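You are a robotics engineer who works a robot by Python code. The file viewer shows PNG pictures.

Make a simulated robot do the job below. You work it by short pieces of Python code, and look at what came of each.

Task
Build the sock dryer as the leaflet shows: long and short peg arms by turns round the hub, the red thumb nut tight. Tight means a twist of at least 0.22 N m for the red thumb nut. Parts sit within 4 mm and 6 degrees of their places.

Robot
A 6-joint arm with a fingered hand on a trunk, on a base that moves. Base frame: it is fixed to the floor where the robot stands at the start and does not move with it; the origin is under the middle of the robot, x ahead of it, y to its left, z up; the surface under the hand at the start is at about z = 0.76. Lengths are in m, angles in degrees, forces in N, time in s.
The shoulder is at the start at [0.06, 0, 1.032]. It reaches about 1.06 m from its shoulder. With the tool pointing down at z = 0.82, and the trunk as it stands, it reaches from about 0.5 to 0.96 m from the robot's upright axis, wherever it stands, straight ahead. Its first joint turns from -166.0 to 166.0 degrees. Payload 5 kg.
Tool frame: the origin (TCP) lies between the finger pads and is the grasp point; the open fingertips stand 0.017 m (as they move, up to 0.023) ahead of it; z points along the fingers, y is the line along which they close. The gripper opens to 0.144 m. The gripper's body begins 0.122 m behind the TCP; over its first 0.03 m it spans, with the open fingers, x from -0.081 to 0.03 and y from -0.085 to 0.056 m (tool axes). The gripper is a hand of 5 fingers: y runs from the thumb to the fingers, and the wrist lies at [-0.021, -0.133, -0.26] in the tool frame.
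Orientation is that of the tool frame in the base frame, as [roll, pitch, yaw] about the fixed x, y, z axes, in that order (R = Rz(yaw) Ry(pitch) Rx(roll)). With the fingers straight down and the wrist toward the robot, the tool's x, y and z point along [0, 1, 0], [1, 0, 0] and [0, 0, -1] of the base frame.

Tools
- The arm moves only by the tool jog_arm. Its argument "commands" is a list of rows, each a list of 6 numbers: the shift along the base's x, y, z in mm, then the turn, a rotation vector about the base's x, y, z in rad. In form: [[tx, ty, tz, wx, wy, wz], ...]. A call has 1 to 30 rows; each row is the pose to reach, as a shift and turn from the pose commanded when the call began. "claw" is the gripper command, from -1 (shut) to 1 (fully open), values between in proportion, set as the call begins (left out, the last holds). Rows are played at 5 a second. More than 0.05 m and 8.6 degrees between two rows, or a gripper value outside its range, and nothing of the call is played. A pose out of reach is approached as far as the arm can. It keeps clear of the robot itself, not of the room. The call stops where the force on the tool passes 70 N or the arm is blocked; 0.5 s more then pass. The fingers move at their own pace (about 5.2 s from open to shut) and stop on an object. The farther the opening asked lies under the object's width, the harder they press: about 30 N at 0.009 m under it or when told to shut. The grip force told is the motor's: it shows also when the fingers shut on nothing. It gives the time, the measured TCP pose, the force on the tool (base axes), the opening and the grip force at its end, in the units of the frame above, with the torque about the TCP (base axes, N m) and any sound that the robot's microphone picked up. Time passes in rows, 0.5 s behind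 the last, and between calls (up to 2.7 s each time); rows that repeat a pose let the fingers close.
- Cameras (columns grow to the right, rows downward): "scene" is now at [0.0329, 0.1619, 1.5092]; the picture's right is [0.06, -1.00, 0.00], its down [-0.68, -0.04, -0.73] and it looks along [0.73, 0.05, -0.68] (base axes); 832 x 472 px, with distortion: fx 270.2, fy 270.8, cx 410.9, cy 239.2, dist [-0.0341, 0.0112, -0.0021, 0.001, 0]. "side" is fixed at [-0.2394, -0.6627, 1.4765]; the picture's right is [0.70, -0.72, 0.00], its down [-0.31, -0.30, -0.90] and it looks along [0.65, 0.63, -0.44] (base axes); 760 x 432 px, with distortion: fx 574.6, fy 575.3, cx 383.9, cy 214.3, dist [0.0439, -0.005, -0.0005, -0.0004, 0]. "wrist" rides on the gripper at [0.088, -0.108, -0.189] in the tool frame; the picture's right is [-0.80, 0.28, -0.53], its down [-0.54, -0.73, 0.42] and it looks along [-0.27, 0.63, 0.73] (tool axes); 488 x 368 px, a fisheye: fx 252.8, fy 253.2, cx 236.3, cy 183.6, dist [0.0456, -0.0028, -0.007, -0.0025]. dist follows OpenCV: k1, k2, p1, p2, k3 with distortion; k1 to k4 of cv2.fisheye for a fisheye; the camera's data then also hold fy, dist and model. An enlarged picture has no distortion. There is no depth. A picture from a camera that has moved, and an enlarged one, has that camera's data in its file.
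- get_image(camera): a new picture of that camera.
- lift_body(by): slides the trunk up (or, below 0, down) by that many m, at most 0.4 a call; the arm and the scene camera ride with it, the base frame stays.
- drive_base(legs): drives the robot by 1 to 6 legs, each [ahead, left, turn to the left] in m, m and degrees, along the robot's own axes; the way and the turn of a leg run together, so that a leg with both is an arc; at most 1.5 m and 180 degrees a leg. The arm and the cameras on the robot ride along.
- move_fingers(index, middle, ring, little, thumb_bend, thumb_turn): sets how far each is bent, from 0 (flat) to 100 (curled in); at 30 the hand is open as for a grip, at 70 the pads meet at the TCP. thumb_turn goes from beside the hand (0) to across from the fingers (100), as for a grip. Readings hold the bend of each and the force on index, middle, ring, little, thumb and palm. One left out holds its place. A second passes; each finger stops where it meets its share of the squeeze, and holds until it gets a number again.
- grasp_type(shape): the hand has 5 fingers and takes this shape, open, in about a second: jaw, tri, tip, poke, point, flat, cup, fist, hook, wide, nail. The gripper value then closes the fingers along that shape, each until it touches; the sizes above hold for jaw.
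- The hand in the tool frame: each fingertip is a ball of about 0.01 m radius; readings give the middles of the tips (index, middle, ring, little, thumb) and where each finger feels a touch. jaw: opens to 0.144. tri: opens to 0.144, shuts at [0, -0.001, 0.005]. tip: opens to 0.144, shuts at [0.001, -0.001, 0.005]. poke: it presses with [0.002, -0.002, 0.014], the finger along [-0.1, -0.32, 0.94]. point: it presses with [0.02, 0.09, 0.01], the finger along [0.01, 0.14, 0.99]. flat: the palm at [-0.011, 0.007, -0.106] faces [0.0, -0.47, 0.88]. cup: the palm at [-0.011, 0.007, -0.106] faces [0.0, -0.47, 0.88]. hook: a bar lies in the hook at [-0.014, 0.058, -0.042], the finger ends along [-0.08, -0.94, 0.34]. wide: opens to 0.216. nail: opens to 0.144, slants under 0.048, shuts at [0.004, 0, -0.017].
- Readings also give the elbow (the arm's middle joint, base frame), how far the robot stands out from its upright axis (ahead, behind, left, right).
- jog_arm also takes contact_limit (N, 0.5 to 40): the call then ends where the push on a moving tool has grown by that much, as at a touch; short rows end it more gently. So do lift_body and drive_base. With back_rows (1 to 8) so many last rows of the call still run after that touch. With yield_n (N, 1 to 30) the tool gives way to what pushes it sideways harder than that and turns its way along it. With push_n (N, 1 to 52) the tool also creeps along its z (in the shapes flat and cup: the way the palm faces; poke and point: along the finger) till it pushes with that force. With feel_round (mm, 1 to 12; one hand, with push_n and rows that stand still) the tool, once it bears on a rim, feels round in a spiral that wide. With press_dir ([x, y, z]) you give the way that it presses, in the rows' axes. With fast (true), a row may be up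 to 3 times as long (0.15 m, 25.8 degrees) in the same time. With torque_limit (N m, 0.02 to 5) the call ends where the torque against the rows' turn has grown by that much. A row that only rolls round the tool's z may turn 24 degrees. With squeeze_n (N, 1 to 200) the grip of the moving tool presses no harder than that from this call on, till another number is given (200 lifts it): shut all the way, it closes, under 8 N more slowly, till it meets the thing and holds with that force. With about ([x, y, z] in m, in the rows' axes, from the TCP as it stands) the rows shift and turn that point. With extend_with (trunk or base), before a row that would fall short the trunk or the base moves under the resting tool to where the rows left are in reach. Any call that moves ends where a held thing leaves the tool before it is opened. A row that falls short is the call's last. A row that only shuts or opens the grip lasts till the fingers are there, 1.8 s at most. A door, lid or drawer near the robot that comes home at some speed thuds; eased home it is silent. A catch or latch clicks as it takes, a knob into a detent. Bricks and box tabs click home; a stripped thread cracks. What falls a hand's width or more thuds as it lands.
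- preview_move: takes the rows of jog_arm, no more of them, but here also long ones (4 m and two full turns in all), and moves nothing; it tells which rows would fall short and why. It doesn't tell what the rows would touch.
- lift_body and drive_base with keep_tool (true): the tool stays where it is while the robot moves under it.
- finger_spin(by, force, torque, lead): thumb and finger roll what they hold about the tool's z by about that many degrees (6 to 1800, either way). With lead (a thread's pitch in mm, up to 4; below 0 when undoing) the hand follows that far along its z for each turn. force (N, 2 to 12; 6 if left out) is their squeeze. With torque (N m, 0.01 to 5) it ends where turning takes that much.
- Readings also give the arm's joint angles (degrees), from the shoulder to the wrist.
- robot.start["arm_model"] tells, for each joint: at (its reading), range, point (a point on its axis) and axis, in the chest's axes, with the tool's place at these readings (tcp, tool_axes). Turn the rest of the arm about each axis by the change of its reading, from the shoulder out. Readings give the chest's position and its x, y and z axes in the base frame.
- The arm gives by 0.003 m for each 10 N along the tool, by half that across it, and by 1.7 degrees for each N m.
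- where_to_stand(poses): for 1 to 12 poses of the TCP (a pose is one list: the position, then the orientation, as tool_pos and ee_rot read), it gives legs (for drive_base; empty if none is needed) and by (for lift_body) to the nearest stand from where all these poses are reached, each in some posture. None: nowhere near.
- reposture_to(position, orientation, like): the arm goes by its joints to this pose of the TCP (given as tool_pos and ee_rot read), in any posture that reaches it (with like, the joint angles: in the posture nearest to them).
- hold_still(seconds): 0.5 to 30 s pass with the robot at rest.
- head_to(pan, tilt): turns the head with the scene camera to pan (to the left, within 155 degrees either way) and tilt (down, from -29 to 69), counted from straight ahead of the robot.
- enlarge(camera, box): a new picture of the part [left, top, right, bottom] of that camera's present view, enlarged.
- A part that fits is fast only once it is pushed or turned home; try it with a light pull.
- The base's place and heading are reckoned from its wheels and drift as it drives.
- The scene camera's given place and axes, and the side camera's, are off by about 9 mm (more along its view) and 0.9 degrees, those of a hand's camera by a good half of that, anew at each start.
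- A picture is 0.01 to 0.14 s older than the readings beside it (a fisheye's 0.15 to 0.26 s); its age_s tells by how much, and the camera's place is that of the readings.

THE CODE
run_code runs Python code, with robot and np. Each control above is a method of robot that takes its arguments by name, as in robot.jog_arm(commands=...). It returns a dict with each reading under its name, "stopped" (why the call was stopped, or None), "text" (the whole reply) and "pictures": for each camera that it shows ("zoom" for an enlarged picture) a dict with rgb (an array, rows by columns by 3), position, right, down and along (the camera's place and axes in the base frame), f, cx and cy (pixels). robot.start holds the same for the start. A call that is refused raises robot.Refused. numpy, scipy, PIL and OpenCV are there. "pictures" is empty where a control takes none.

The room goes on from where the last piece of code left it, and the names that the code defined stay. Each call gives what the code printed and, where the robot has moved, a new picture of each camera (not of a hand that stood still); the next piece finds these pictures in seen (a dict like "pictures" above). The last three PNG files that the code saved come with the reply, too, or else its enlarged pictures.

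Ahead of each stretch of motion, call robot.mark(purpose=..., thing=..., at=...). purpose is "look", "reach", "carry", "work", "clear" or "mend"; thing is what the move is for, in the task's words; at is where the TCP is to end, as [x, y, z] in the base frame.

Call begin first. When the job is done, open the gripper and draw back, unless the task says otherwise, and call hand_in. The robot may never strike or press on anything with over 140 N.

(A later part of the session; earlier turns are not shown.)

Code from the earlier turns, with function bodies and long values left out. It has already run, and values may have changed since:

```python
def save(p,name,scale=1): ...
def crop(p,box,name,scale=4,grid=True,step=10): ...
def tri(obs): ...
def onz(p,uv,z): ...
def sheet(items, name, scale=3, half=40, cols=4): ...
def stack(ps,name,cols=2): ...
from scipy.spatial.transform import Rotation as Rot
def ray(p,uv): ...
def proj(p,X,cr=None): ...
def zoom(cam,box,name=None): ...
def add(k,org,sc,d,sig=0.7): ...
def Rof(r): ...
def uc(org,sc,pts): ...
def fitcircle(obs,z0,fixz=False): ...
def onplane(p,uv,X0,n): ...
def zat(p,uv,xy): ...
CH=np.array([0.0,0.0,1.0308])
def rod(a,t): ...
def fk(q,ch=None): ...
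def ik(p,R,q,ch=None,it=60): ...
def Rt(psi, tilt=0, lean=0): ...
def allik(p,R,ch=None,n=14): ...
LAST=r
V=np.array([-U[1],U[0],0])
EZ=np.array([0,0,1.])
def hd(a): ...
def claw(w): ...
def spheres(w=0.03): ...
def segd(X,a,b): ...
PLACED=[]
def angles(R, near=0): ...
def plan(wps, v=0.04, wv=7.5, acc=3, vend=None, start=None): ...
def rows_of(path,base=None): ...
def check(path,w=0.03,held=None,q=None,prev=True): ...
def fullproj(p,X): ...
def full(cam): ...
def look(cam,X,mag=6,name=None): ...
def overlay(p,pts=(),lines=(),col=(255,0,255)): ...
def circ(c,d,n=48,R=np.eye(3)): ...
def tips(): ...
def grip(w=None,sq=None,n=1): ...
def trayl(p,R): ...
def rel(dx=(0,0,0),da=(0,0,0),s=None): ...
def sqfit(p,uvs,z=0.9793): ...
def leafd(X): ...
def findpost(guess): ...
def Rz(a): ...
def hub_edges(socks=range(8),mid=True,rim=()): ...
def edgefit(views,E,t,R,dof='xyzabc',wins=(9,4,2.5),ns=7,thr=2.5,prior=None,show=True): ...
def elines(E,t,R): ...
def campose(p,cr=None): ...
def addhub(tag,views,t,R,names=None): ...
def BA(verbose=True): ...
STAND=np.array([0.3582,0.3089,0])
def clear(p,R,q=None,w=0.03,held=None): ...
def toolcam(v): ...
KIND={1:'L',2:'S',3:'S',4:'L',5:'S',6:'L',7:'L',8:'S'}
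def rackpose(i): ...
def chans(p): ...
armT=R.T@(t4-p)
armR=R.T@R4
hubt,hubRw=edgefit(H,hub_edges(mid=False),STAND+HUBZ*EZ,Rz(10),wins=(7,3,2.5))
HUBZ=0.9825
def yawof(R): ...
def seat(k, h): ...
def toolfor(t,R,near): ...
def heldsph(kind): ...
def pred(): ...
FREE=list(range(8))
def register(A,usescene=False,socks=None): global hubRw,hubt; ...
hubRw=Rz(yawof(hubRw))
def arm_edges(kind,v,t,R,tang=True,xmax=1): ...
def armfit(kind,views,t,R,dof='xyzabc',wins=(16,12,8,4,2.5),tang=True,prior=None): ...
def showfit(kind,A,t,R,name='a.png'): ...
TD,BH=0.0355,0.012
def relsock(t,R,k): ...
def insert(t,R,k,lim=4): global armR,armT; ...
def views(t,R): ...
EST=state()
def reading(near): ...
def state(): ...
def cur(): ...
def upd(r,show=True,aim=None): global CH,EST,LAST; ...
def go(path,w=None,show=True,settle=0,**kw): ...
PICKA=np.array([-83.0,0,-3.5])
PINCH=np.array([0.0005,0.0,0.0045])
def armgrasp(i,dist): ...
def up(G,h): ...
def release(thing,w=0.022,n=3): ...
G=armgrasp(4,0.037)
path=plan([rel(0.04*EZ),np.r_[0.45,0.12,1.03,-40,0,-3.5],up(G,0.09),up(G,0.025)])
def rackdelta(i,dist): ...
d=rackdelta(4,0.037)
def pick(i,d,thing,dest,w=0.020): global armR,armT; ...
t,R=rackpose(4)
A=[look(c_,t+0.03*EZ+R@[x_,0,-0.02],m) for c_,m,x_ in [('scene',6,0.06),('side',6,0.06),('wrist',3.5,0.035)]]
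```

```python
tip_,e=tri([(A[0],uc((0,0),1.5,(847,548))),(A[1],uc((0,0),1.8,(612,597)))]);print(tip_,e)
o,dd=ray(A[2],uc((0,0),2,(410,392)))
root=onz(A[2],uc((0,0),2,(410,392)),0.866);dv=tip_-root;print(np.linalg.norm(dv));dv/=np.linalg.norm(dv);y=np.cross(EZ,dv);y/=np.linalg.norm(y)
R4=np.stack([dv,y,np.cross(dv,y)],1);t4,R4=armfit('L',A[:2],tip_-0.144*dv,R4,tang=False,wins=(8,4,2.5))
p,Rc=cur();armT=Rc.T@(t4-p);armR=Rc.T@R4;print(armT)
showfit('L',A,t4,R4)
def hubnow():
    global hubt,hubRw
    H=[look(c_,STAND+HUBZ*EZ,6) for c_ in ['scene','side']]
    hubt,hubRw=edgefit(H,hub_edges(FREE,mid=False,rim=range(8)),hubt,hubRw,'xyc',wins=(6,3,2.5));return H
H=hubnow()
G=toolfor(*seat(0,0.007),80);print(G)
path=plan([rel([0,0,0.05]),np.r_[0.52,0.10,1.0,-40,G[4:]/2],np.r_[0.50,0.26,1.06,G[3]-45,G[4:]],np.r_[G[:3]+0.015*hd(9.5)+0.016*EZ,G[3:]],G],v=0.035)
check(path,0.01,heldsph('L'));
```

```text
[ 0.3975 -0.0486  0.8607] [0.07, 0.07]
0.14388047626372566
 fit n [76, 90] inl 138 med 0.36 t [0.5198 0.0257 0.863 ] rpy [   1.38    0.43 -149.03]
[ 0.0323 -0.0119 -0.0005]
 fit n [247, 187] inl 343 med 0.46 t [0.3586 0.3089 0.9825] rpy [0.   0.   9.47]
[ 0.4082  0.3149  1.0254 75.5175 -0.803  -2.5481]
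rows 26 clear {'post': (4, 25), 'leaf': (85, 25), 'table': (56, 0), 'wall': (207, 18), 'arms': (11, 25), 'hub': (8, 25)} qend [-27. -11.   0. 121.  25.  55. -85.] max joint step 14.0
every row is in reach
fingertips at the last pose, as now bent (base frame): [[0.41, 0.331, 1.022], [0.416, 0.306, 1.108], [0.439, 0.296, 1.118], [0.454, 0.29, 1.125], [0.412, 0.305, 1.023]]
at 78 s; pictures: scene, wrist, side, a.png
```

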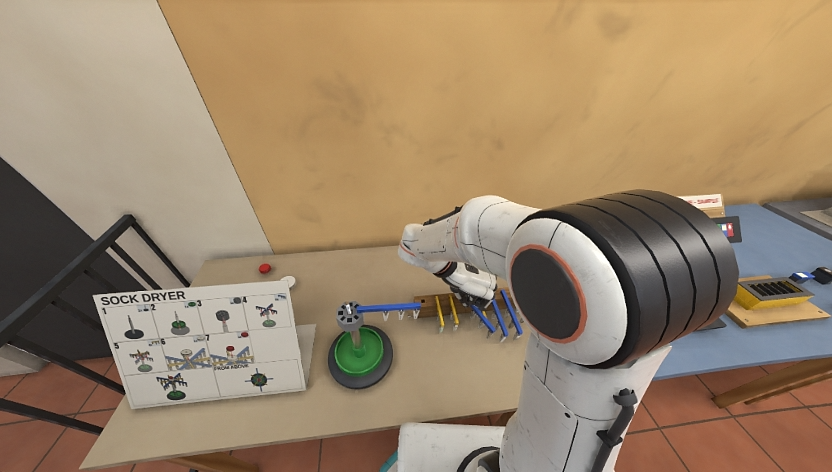

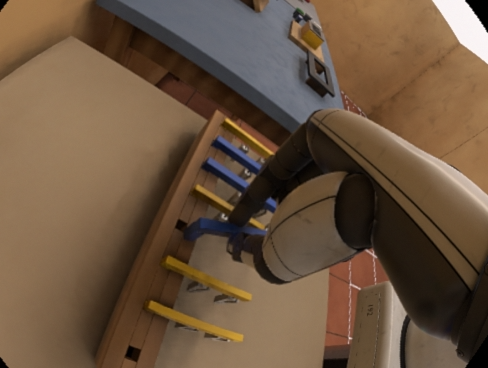

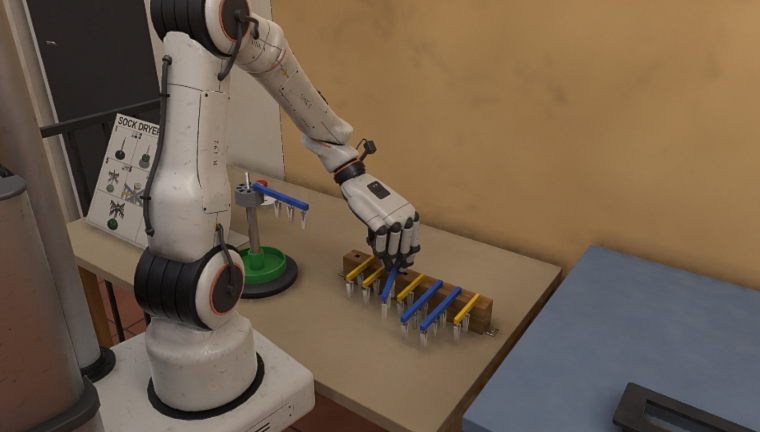

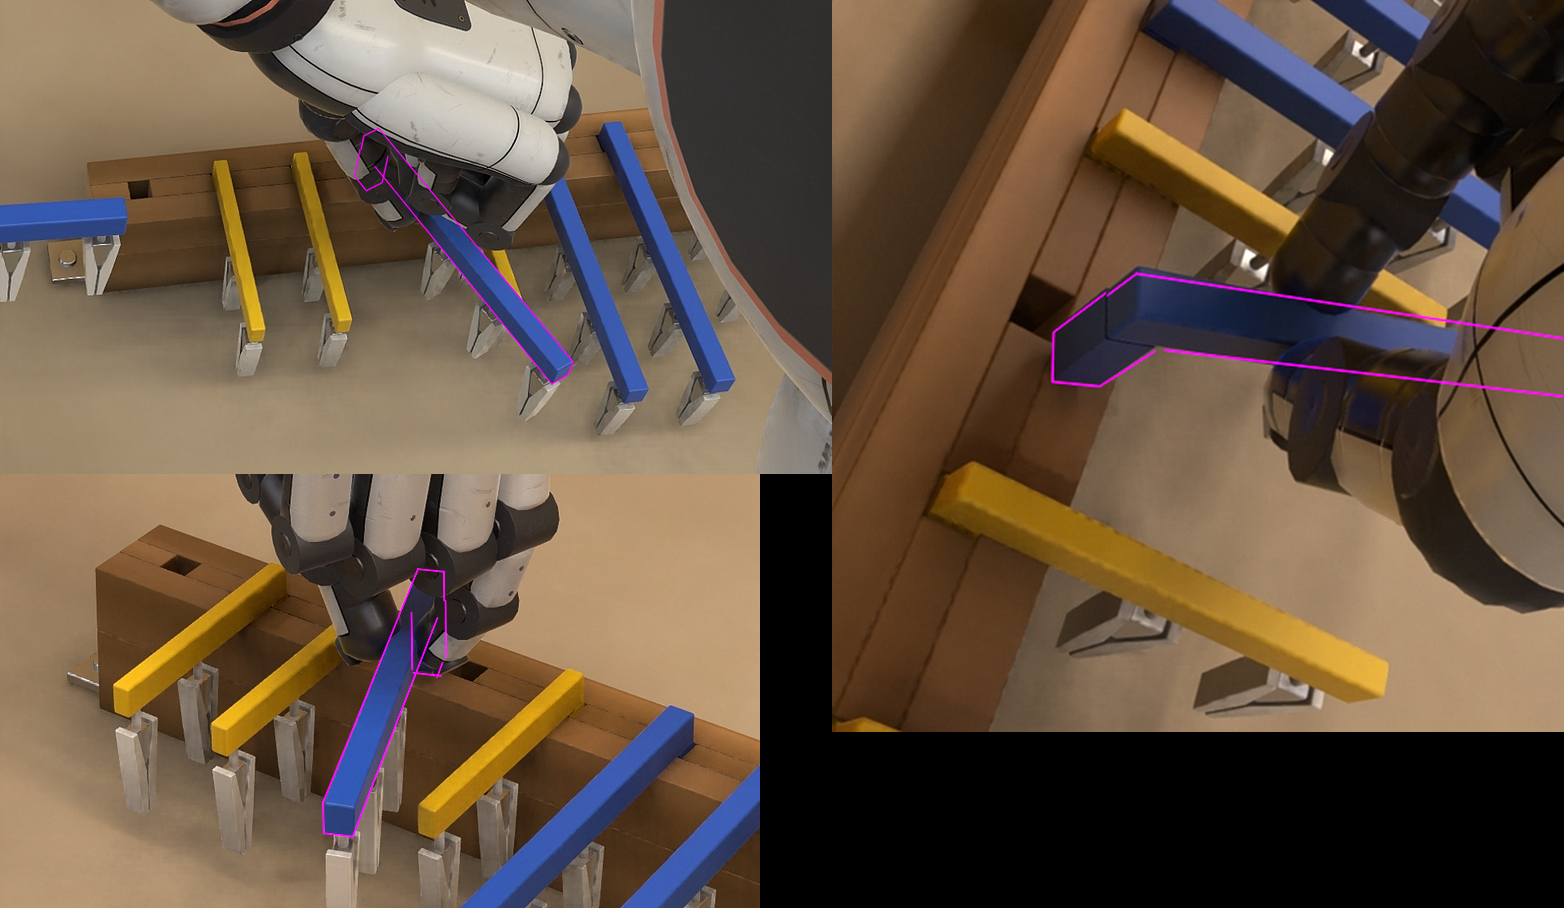

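```python
robot.mark(purpose='carry',thing='long peg arm',at=(G[:3]-0.03*EZ).round(4).tolist())
r=go(path,settle=2);print(r['fingertips'],r['bend'],r['grip_force'])
t,R=pred();A=views(t,R)
register(A,True)
t6,R6=armfit('L',A,t,R);relsock(t6,R6,0)
showfit('L',A,t6,R6)
```

```text
t 83.7 stop None read [ 0.4063  0.315   1.0242 75.5    -0.7    -2.2   ] F [-0.37, 0.38, -0.08] T [0.01, 0.01, -0.02] w 0.0165 ff [16.2, 0.0, 0.0, 0.0, 16.2, 0.0] q [-27.3, -10.8, 0.0, 121.3, 24.2, 55.9, -84.6]
[[0.0023, 0.0146, 0.0035], [-0.0122, -0.0038, -0.0833], [-0.0362, -0.005, -0.0928], [-0.0527, -0.0077, -0.1], [-0.0084, -0.0078, 0.0017]] [69.0, 100.0, 100.0, 100.0, 69.0, 100.0] 21.8
 fit n [214] inl 166 med 0.5 t [0.3589 0.3092 0.9851] rpy [0.   0.   9.58]
 fit n [232, 176] inl 321 med 0.53 t [0.3584 0.3088 0.9825] rpy [0.   0.   9.51]
 wrist shift [-0.5 -0.3 -2.7]
 fit n [71, 106, 49] inl 207 med 0.4 t [0.37   0.3094 1.0251] rpy [-3.49  1.06 11.85]
 tang end vs socket mm [-4.64 -3.37  7.11] rpy [-3.49  1.06  2.35]
at 84 s; pictures: scene, wrist, side, a.png
```

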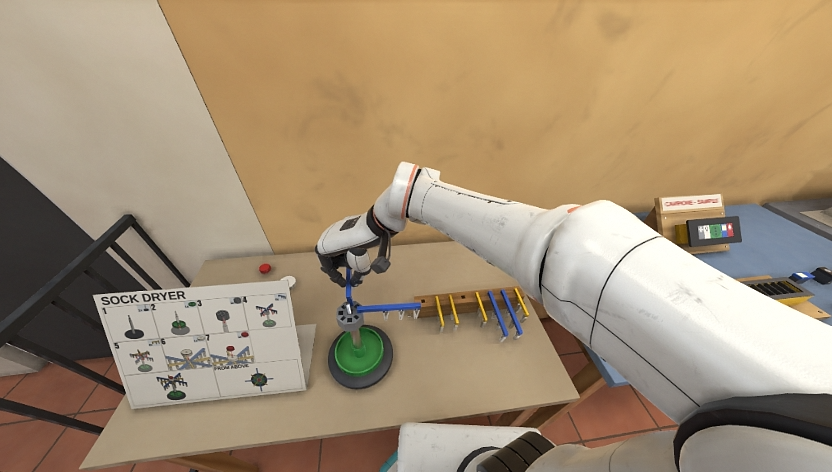

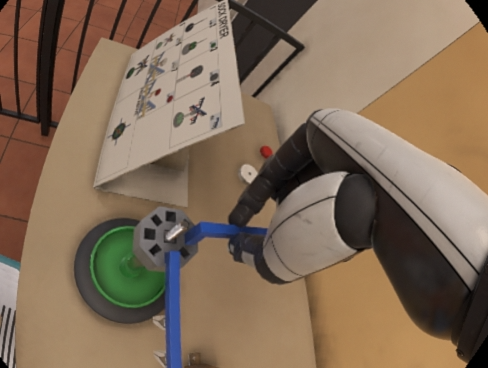

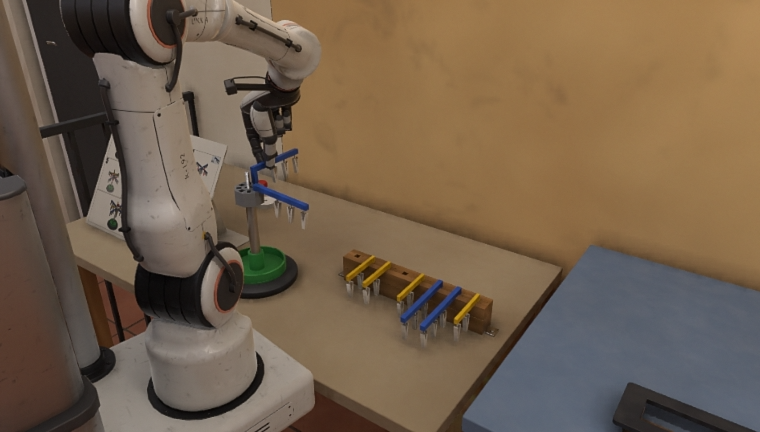

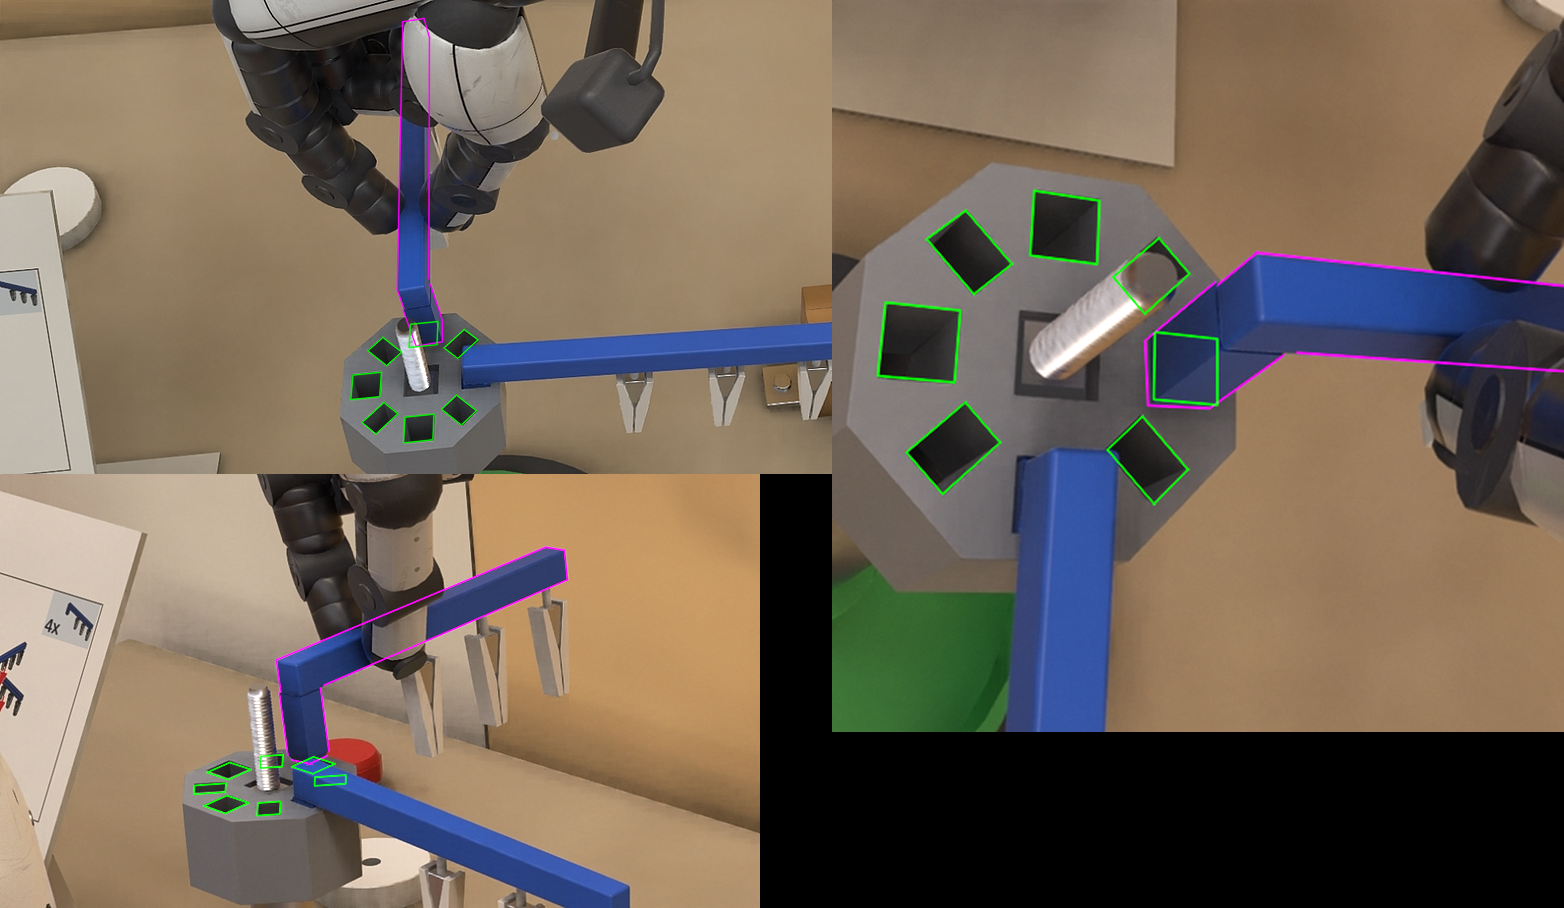

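```python
def register(A,use=(1,)):
    global hubt,hubRw
    E=hub_edges(FREE,mid=False,rim=range(8));A[2].pop('shift',None)
    tw,Rw=edgefit([A[2]],hub_edges(FREE,mid=False),hubt,hubRw,'xy',wins=(20,10),show=False)
    z0=hubt[2];R0_=hubRw.copy()
    pr=lambda t,R: np.r_[(t[2]-z0)/0.002,Rot.from_matrix(R@R0_.T).as_rotvec()/0.02]
    tw,Rw=edgefit([A[2]],E,tw,Rw,wins=(6,3,2.5),prior=pr)
    if len(use)==2:
        hubt,hubRw=edgefit(A[:2],E,hubt,Rw,wins=(4,2.5));tw,_=edgefit([A[2]],E,tw,hubRw,'xyz',wins=(3,2.5),prior=pr,show=False)
    elif len(use)==1: hubt,hubRw=edgefit([A[use[0]]],E,hubt,Rw,'xy',wins=(4,2.5))
    else: hubRw=Rw
    A[2]['shift']=hubt-tw;print(' wrist shift',(A[2]['shift']*1000).round(1))
def seat(k,h):
    R=hubRw@Rz(45*k);return hubt+R@[0.02055-0.005,0,TD+h],R
def relsock(t,R,k):
    Rs=hubRw@Rz(45*k);e=Rs.T@(t+R@[0.005,0,-TD]-hubt)-[0.02055,0,0]
    print(' tang end vs socket mm',(e*1000).round(2),'rpy',Rot.from_matrix(Rs.T@R).as_euler('xyz',degrees=True).round(2));return e
register(A,(0,1));t6,R6=armfit('L',A,t6,R6,wins=(6,4,2.5));e=relsock(t6,R6,0)
if np.abs(e[:2]-[-0.0046,-0.0034]).max()<0.0012:
    r=insert(t6,R6,0)
    t,R=pred();A=views(t,R)
    if not r['stopped']: FREE.remove(0)
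    register(A,(0,1));t6,R6=armfit('L',A[:2],t,R,tang=False);relsock(t6,R6,0)
showfit('L',A,t6,R6)
```

```text
fit n [216] inl 210 med 0.29 t [0.3592 0.3096 0.9839] rpy [1.73 0.13 9.91]
 fit n [231, 190] inl 406 med 0.25 t [0.3582 0.3087 0.9827] rpy [1.65 0.09 9.88]
 wrist shift [-0.9 -0.9 -1.2]
 fit n [71, 106, 51] inl 206 med 0.38 t [0.3701 0.3094 1.0251] rpy [-3.58  1.1  11.86]
 tang end vs socket mm [-4.37 -3.17  7.03] rpy [-5.23  1.07  1.95]
 tang end vs socket mm [-4.37 -3.17  7.03] rpy [-5.23  1.07  1.95]
t 86.5 stop None read [ 0.4127  0.3151  0.9935 73.3     0.7    -7.5   ] F [-0.2, 0.1, -0.7] T [0.03, 0.03, 0.01] w 0.0165 ff [16.2, 0.1, 0.1, 0.0, 16.4, 0.0] q [-24.4, -10.2, 0.0, 127.2, 38.1, 50.5, -94.6]
 fit n [203] inl 196 med 0.24 t [0.3596 0.309  0.983 ] rpy [1.58 0.16 9.8 ]
 fit n [221, 183] inl 393 med 0.21 t [0.3585 0.3087 0.9827] rpy [1.63 0.31 9.91]
 wrist shift [-1.1 -0.3 -0.3]
 fit n [50, 88] inl 127 med 0.38 t [0.3748 0.3117 0.9954] rpy [ 3.53  0.69 10.11]
 tang end vs socket mm [  0.72   1.77 -22.72] rpy [1.9  0.39 0.19]
at 86 s; pictures: scene, wrist, side, a.png
```

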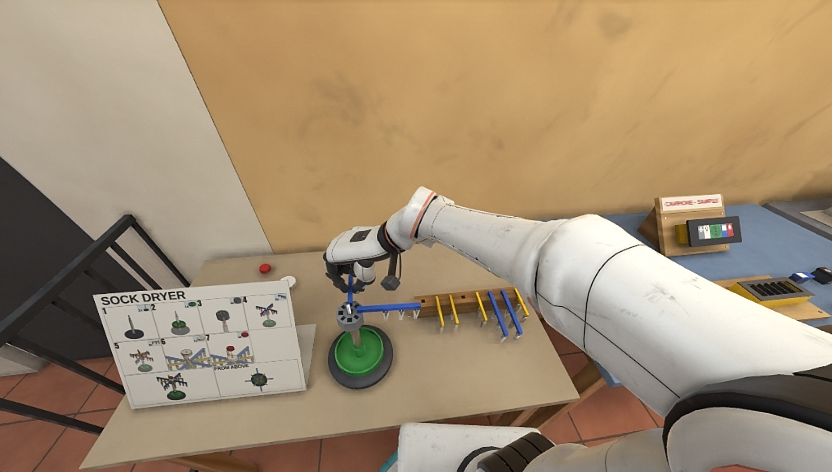

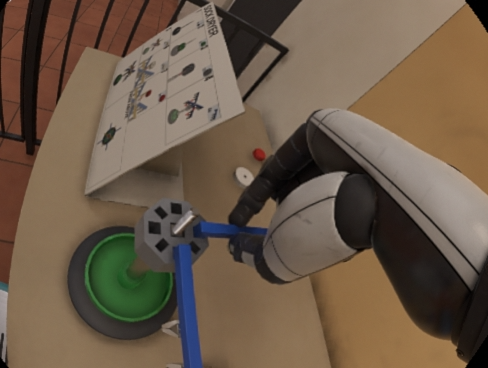

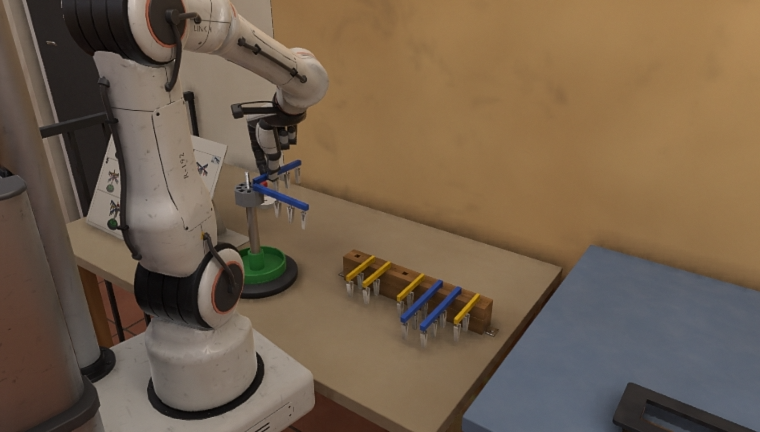

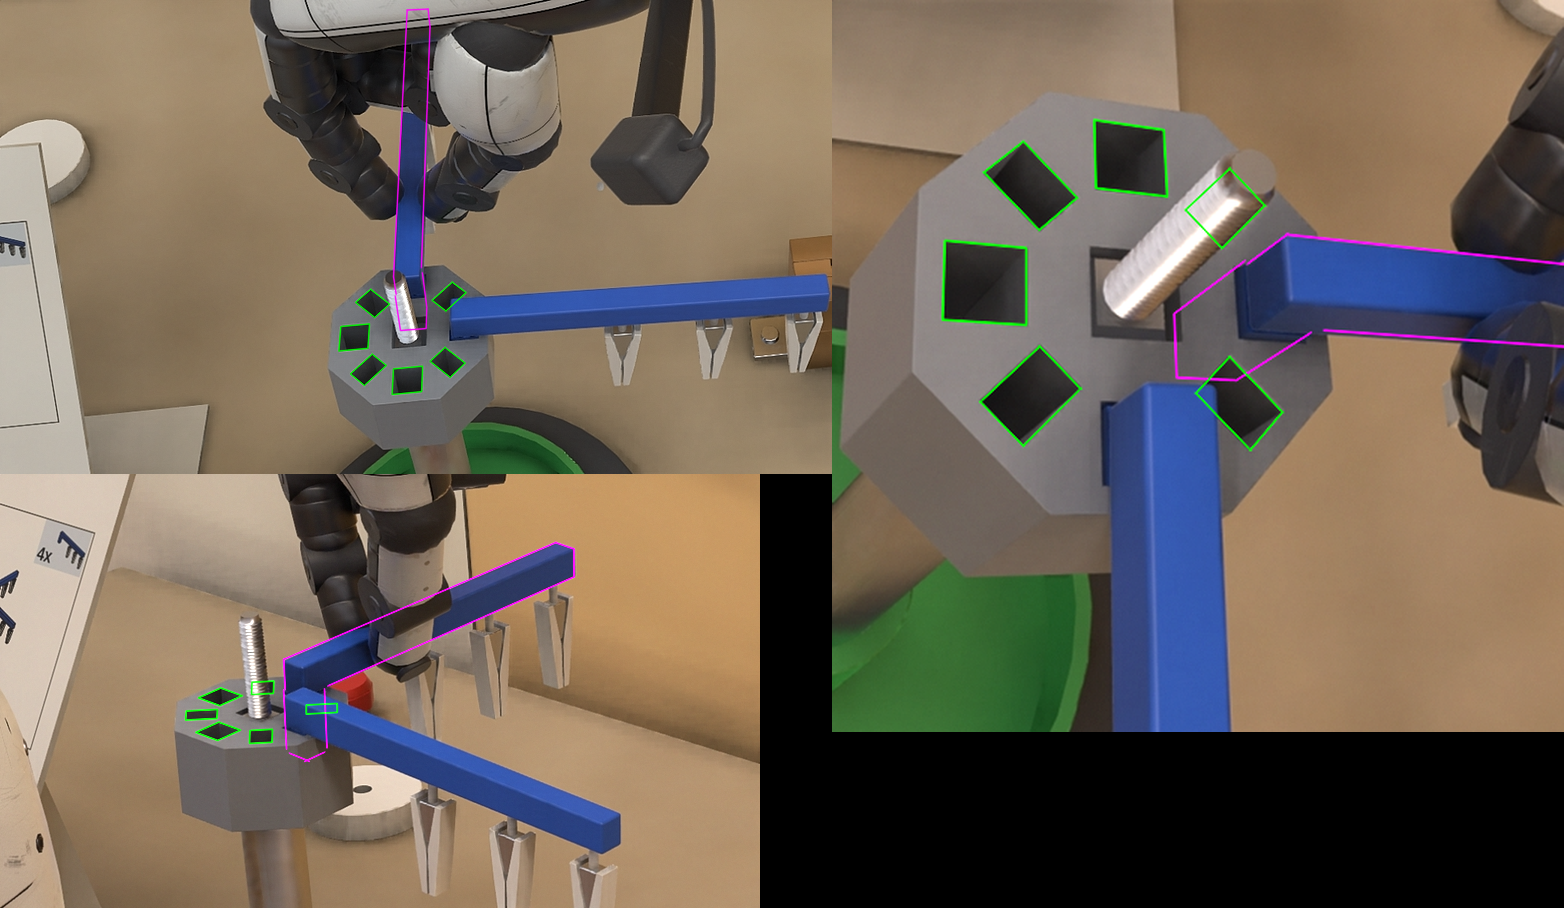

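```python
def fing(): print('  tips',LAST['fingertips'][0],LAST['fingertips'][4],'mid',LAST['fingertips'][1],'bend',LAST['bend'],'gf',LAST['grip_force'])
PLACED.append((9.5,0.16))
release('long peg arm',w=0.04);fing()
r=go(plan([rel(0.035*EZ+0.008*hd(9.5))],v=0.02,acc=2));fing()
```

```text
t 88.3 stop None read [ 0.4126  0.3152  0.9938 73.3     0.6    -7.6   ] F [0.1, 0.01, -0.08] T [0.02, -0.02, 0.03] w 0.0408 ff [0.0, 0.0, 0.0, 0.0, 0.0, 0.1] q [-24.4, -10.3, 0.0, 127.3, 38.1, 50.4, -94.7]
  tips [0.0, 0.0303, 0.0057] [-0.0011, -0.0311, 0.0048] mid [-0.0122, -0.0047, -0.0673] bend [58.0, 93.0, 95.0, 96.0, 59.0, 100.0] gf 0.0
t 89.4 stop None read [ 0.4197  0.3173  1.0297 73.5     0.6    -7.6   ] F [0.7, -0.8, -0.9] T [0.03, -0.01, -0.01] w 0.0408 ff [0.1, 0.1, 0.1, 0.1, 0.1, 0.0] q [-24.0, -11.1, 0.0, 122.9, 33.0, 54.8, -90.7]
  tips [0.0, 0.0303, 0.0057] [-0.0011, -0.0311, 0.0048] mid [-0.0122, -0.0047, -0.0673] bend [58.0, 93.0, 95.0, 96.0, 59.0, 100.0] gf 0.0
at 89 s; pictures: scene, wrist, side
```

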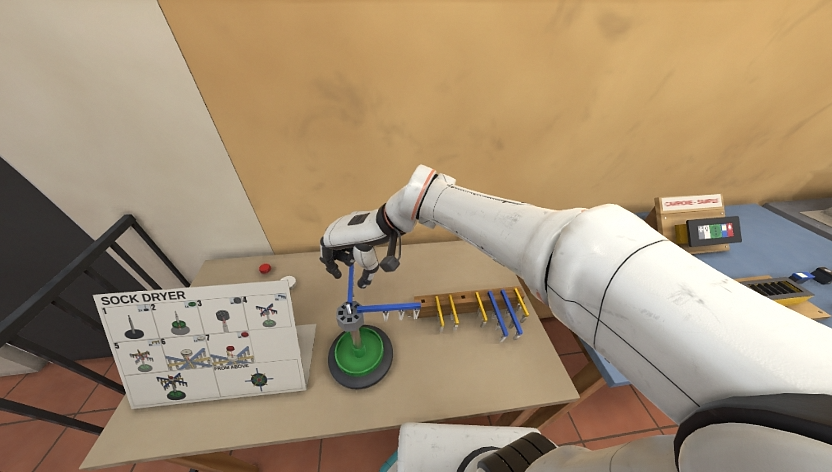

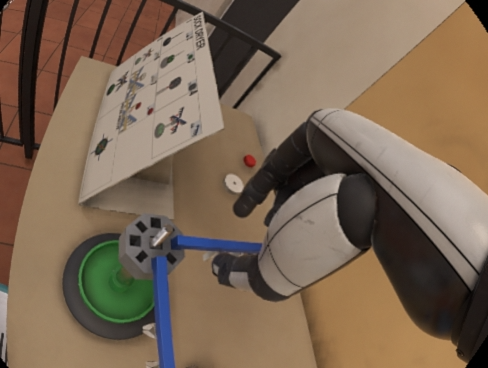

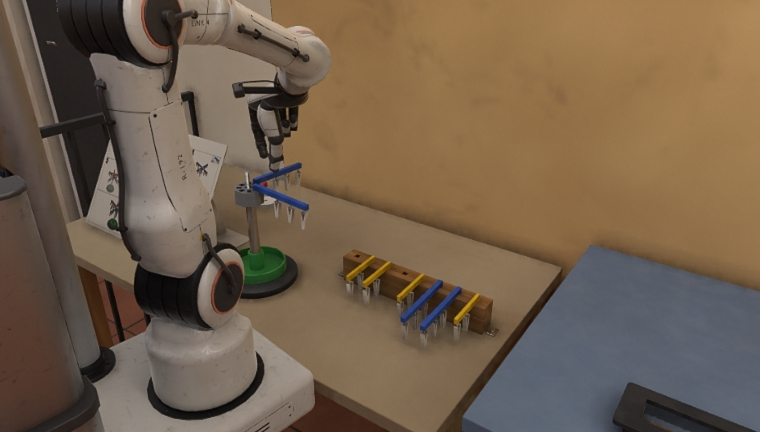

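```python
G=armgrasp(6,0.037)
path=plan([np.r_[0.49,0.12,1.035,-5,0,-4],up(G,0.09)+np.r_[0,0,0,8,0,0],up(G,0.025)])
check(path,0.03,prev=False)
robot.mark(purpose='reach',thing='long peg arm',at=G[:3].round(4).tolist())
r=go(path,w=0.022,settle=1);fing()
d=rackdelta(6,0.037)
```

```text
rows 24 clear {'post': (38, 0), 'leaf': (95, 0), 'table': (79, 23), 'wall': (226, 23), 'arms': (27, 1), 'hub': (39, 0)} qend [-10.   9.   0. 126. -68.  69. 106.] max joint step 14.1
t 94.6 stop None read [  0.5035  -0.0738   0.8577 -82.8      0.      -3.5   ] F [-0.4, 0.1, 0.7] T [0.04, 0.0, -0.01] w 0.0239 ff [0.0, 0.0, 0.0, 0.1, 0.0, 0.0] q [-10.0, 9.0, 0.0, 126.4, -68.2, 68.9, 105.9]
  tips [0.001, 0.0194, 0.0055] [0.0002, -0.0218, 0.004] mid [-0.0122, -0.0047, -0.0673] bend [64.0, 93.0, 95.0, 96.0, 64.0, 100.0] gf 0.1
 fit n [23] inl 23 med 0.29 t [ 0.5459 -0.0665  0.8351] rpy [   0.      2.01 -170.41]
 seen-known [ 0.  -0.1  0. ] toolcam-est [-0.9 -0.8 -2. ] delta cam [  1.2   0.9 -23.1] delta est [  0.2   0.2 -25.1]
at 95 s; pictures: scene, wrist, side, a.png
```

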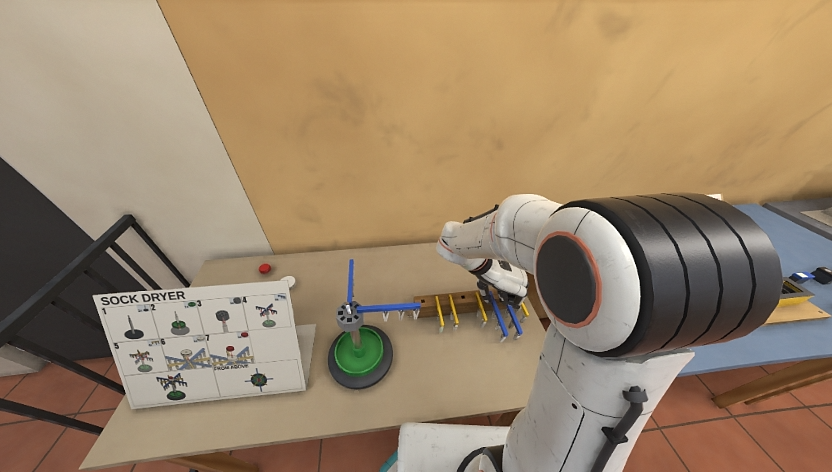

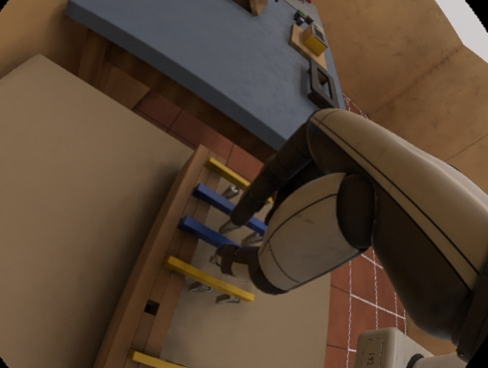

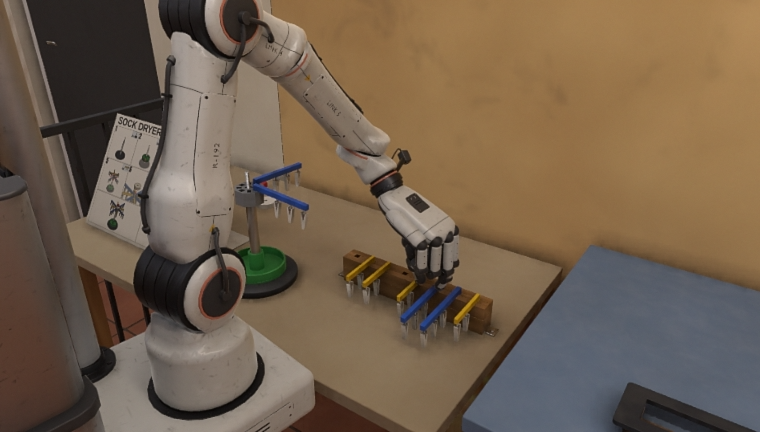

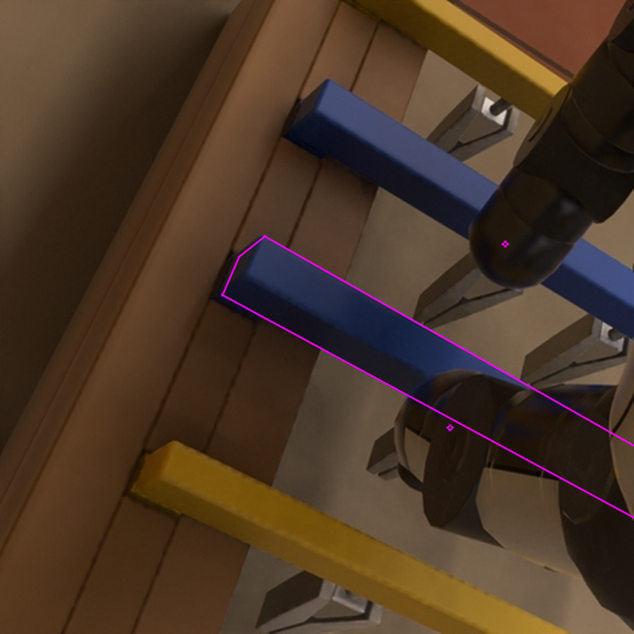

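```python
def pick(i,d,thing,dest,sq=16):
    global armT,armR
    t,R=rackpose(i);s=state();G=np.r_[s[:3]+d,PICKA]
    r=go(np.array([s+(G-s)*np.r_[min(1,2*f),min(1,2*f),f,[min(1,2*f)]*3] for f in(0.1,0.3,0.5,0.7,0.88,1)]),contact_limit=4);fing()
    assert not r['stopped'] and max(r['finger forces'])<2 and abs(r['fingertips'][0][0]-r['fingertips'][4][0])<0.0035
    r=go(np.array([state()]*4),w=0,squeeze_n=sq);fing()
    assert min(r['finger forces'][0],r['finger forces'][4])>6
    robot.mark(purpose='carry',thing=thing,at=np.round(dest,4).tolist())
    p,Rc=cur();armT=Rc.T@(t-p);armR=Rc.T@R
    r=go(plan([rel(R[:,2]*0.03)],v=0.005,acc=1),contact_limit=7);fing()
    t,R=pred();A=[look(c_,t+R@[x_,0,-0.02],m) for c_,m,x_ in [('scene',6,0.06),('side',6,0.06),('wrist',4.5,0.015)]]
    t,R=armfit(KIND[i],A[:2],t,R,tang=False)
    p,Rc=cur();print('in hand before',armT,'now',Rc.T@(t-p));armT=Rc.T@(t-p);armR=Rc.T@R
    showfit(KIND[i],A,t,R)
    return t,R,A
t4,R4,A=pick(6,d,'long peg arm',STAND+0.057*hd(99.5)+0.995*EZ)
G=toolfor(*seat(2,0.007),-170);print(G)
path=plan([rel([0,0,0.06]),np.r_[0.50,0.03,1.06,-95,G[4:]/2],np.r_[0.43,0.22,1.11,-130,G[4:]],np.r_[G[:2]+0.010*hd(99.5)[:2],1.09,G[3]+4,G[4:]],np.r_[G[:3]+0.004*hd(99.5)+0.02*EZ,G[3:]],G],v=0.035)
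check(path,0.01,heldsph('L'));
```

```text
t 96.1 stop None read [  0.5052  -0.0734   0.833  -82.7      0.1     -3.4   ] F [0.2, 0.1, 0.1] T [0.03, -0.01, -0.03] w 0.0239 ff [0.0, 0.0, 0.1, 0.0, 0.0, 0.1] q [-10.0, 11.8, 0.0, 127.2, -69.0, 66.1, 110.1]
  tips [0.001, 0.0194, 0.0055] [0.0002, -0.0218, 0.004] mid [-0.0122, -0.0047, -0.0673] bend [64.0, 93.0, 95.0, 96.0, 64.0, 100.0] gf 0.0
t 98.4 stop None read [  0.5052  -0.0735   0.8333 -82.7      0.1     -3.4   ] F [-0.11, -0.14, 0.01] T [0.02, 0.03, 0.0] w 0.0084 ff [13.4, 0.0, 0.0, 0.0, 13.3, 0.0] q [-10.0, 11.8, 0.0, 127.2, -69.0, 66.1, 110.1]
  tips [0.0013, 0.0125, 0.0045] [-0.0003, -0.0117, 0.0032] mid [-0.0111, -0.0049, -0.0824] bend [68.0, 100.0, 100.0, 100.0, 68.0, 100.0] gf 16.1
t 100.1 stop None read [  0.5037  -0.0721   0.8625 -82.7      0.1     -3.4   ] F [-0.1, -1.1, -0.7] T [0.02, -0.02, -0.02] w 0.0084 ff [13.5, 0.1, 0.0, 0.0, 13.4, 0.0] q [-9.9, 8.3, 0.0, 126.4, -68.0, 69.4, 105.1]
  tips [0.0013, 0.0125, 0.0045] [-0.0003, -0.0117, 0.0032] mid [-0.0113, -0.0031, -0.0822] bend [68.0, 100.0, 100.0, 100.0, 68.0, 100.0] gf 16.2
 fit n [99, 93] inl 157 med 0.45 t [ 0.5453 -0.0669  0.8661] rpy [  -0.56    2.66 -170.12]
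in hand before [ 0.0417 -0.0014 -0.0021] now [ 0.0421 -0.0006 -0.0031]
[   0.3501    0.3646    1.0256 -172.8221   -4.1746   -4.5006]
ik fail 11 [-32.  16.   0.  81. -99. 164.  64.]
ik fail 12 [ -40.   10.    0.   86.  -88.  164. -172.]
ik fail 13 [ -40.   12.    0.   82.  -86.  164. -172.]
ik fail 14 [ -40.   14.    0.   78.  -83.  164. -172.]
ik fail 15 [ -40.   16.    0.   75.  -78.  164. -172.]
ik fail 16 [ -41.   19.    0.   73.  -73.  164. -172.]
ik fail 17 [ -42.   21.    0.   71.  -66.  164. -172.]
ik fail 18 [ -44.   23.    0.   69.  -57.  164. -172.]
ik fail 19 [ -44.   25.    0.   69.  -47.  164. -172.]
ik fail 20 [ -42.   24.    0.   75.  -33.  148. -172.]
ik fail 21 [ -42.   24.    0.   78.  -29.  142. -172.]
ik fail 22 [ -42.   24.    0.   80.  -27.  140. -172.]
rows 23 clear {'post': (3, 22), 'leaf': (34, 22), 'table': (54, 0), 'wall': (169, 10), 'arms': (11, 22), 'hub': (9, 22)} qend [ -42.   24.    0.   80.  -27.  140. -172.] max joint step 235.6
would fall short: row 13, 14, 15, 16, 17, 18, 19, 20, 21, 22, 23 (row 13: joint 5 at its end (1 is at the shoulder); short by 0.035 m and 6.0 degrees; another posture of the arm reaches the last pose; with extend_with the robot looks for a place from which the rows are in reach)
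fingertips at the last pose, as now bent (base frame): [[0.336, 0.362, 1.022], [0.358, 0.371, 1.109], [0.36, 0.394, 1.12], [0.358, 0.411, 1.129], [0.361, 0.366, 1.022]]
at 100 s; pictures: scene, wrist, side, a.png
```

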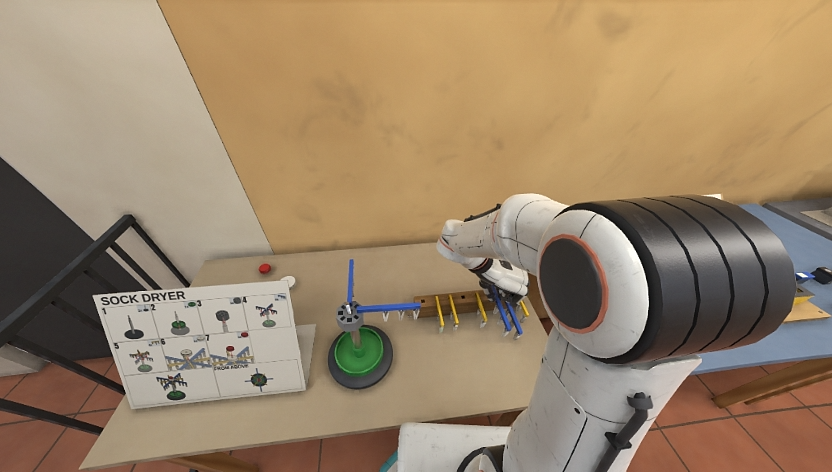

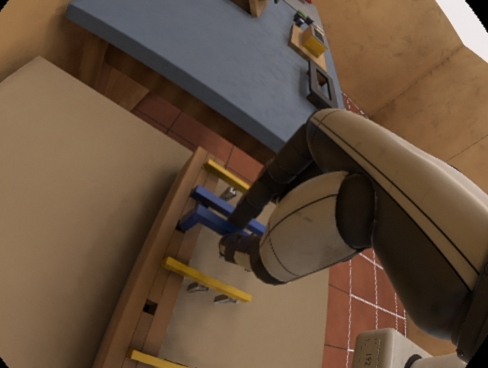

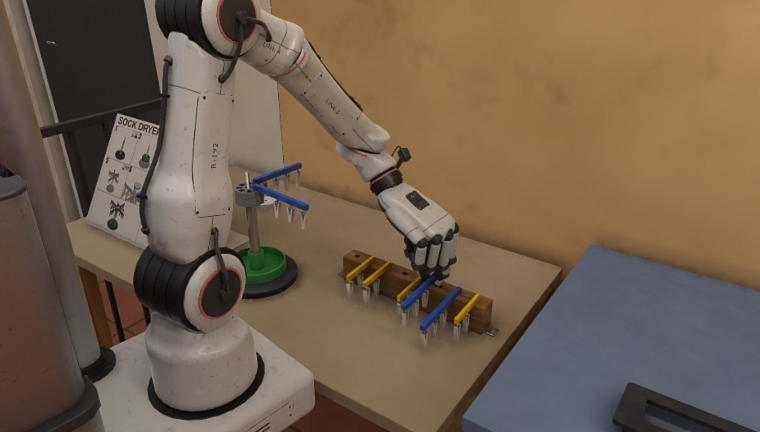

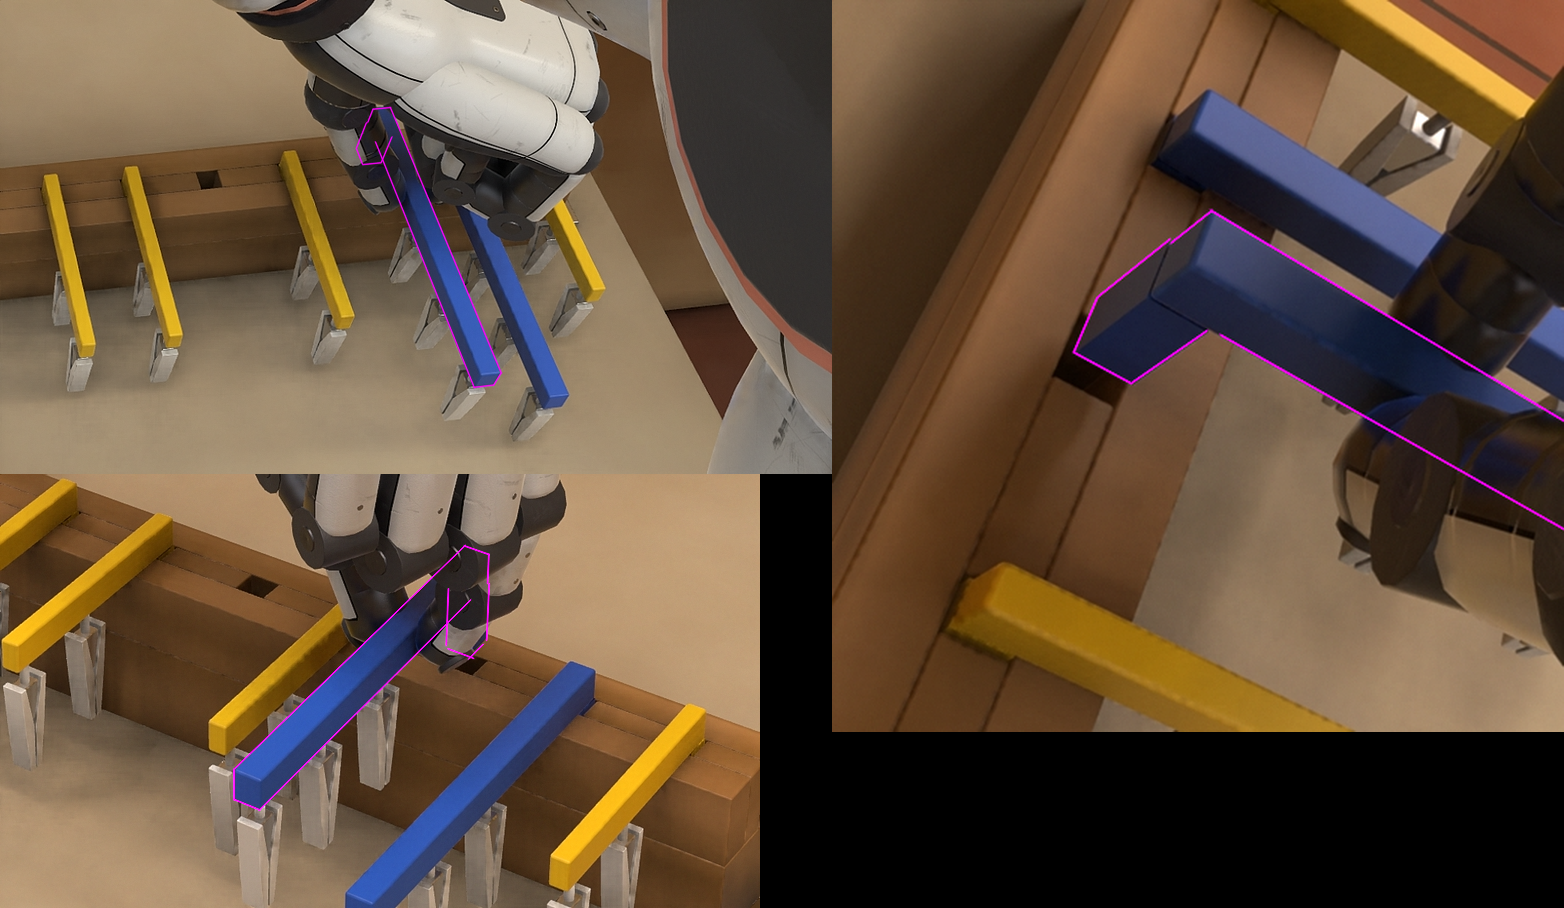

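```python
H=[look(c_,STAND+HUBZ*EZ,6) for c_ in ['scene','side']]
hubt,hubRw=edgefit(H,hub_edges(FREE,mid=False,rim=range(8)),hubt,hubRw,wins=(6,3,2.5))
G=toolfor(*seat(2,0.007),-170);G2=toolfor(*seat(2,-0.0235),-170);print(G)
for dz in [0,-0.04,0.05]:
  for g_ in (G,G2): print(dz,*ik(g_[:3],Rt(*g_[3:]),[-43,22,0,82,-31,136,163],CH+[0,0,dz]))
path=plan([rel([0,0,0.06]),np.r_[0.47,0.05,1.06,-85,-2,0],np.r_[0.36,0.23,1.085,-100,-3,8],np.r_[STAND[:2]+0.075*hd(150)[:2],1.06,-135,-4,8],np.r_[STAND[:2]+0.064*hd(115)[:2],1.04,-162,-4,0],G],v=0.035)
check(path,0.01,heldsph('L'));print(robot.preview_move(commands=rows_of(np.vstack([path[::2],G,G2])))['text'])
```

```text
fit n [221, 178] inl 388 med 0.18 t [0.3586 0.3087 0.9828] rpy [1.63 1.25 9.89]
[   0.3509    0.3647    1.0257 -172.9071   -4.1307   -5.4465]
0 [-40.9339  24.973    0.      79.3051 -28.3334 141.1205 158.73  ] True
0 [-41.0402  25.9295   0.      82.2197 -24.0263 134.4625 161.8259] True
-0.04 [-40.9318  24.2011   0.      74.8246 -35.6869 151.5369 152.9864] True
-0.04 [-41.0388  24.7146   0.      78.3429 -29.7011 143.2572 157.7838] True
0.05 [-40.9352  26.7423   0.      83.8131 -21.8507 130.7379 163.1627] True
0.05 [-41.0418  28.2183   0.      86.0246 -18.6079 125.1706 165.1556] True
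rows 26 clear {'post': (3, 25), 'leaf': (34, 25), 'table': (54, 0), 'wall': (220, 25), 'arms': (11, 25), 'hub': (9, 25)} qend [-41.  25.   0.  79. -28. 141. 159.] max joint step 9.7
every row is in reach
fingertips at the last pose, as now bent (base frame): [[0.337, 0.362, 1.022], [0.36, 0.372, 1.109], [0.362, 0.394, 1.12], [0.361, 0.412, 1.128], [0.361, 0.366, 1.022]]
every row is in reach
fingertips at the last pose, as now bent (base frame): [[0.336, 0.363, 0.992], [0.359, 0.372, 1.078], [0.361, 0.395, 1.09], [0.36, 0.412, 1.098], [0.36, 0.367, 0.991]]
at 100 s; pictures: scene, wrist, side, 275_zoom.png, 277_zoom.png
```

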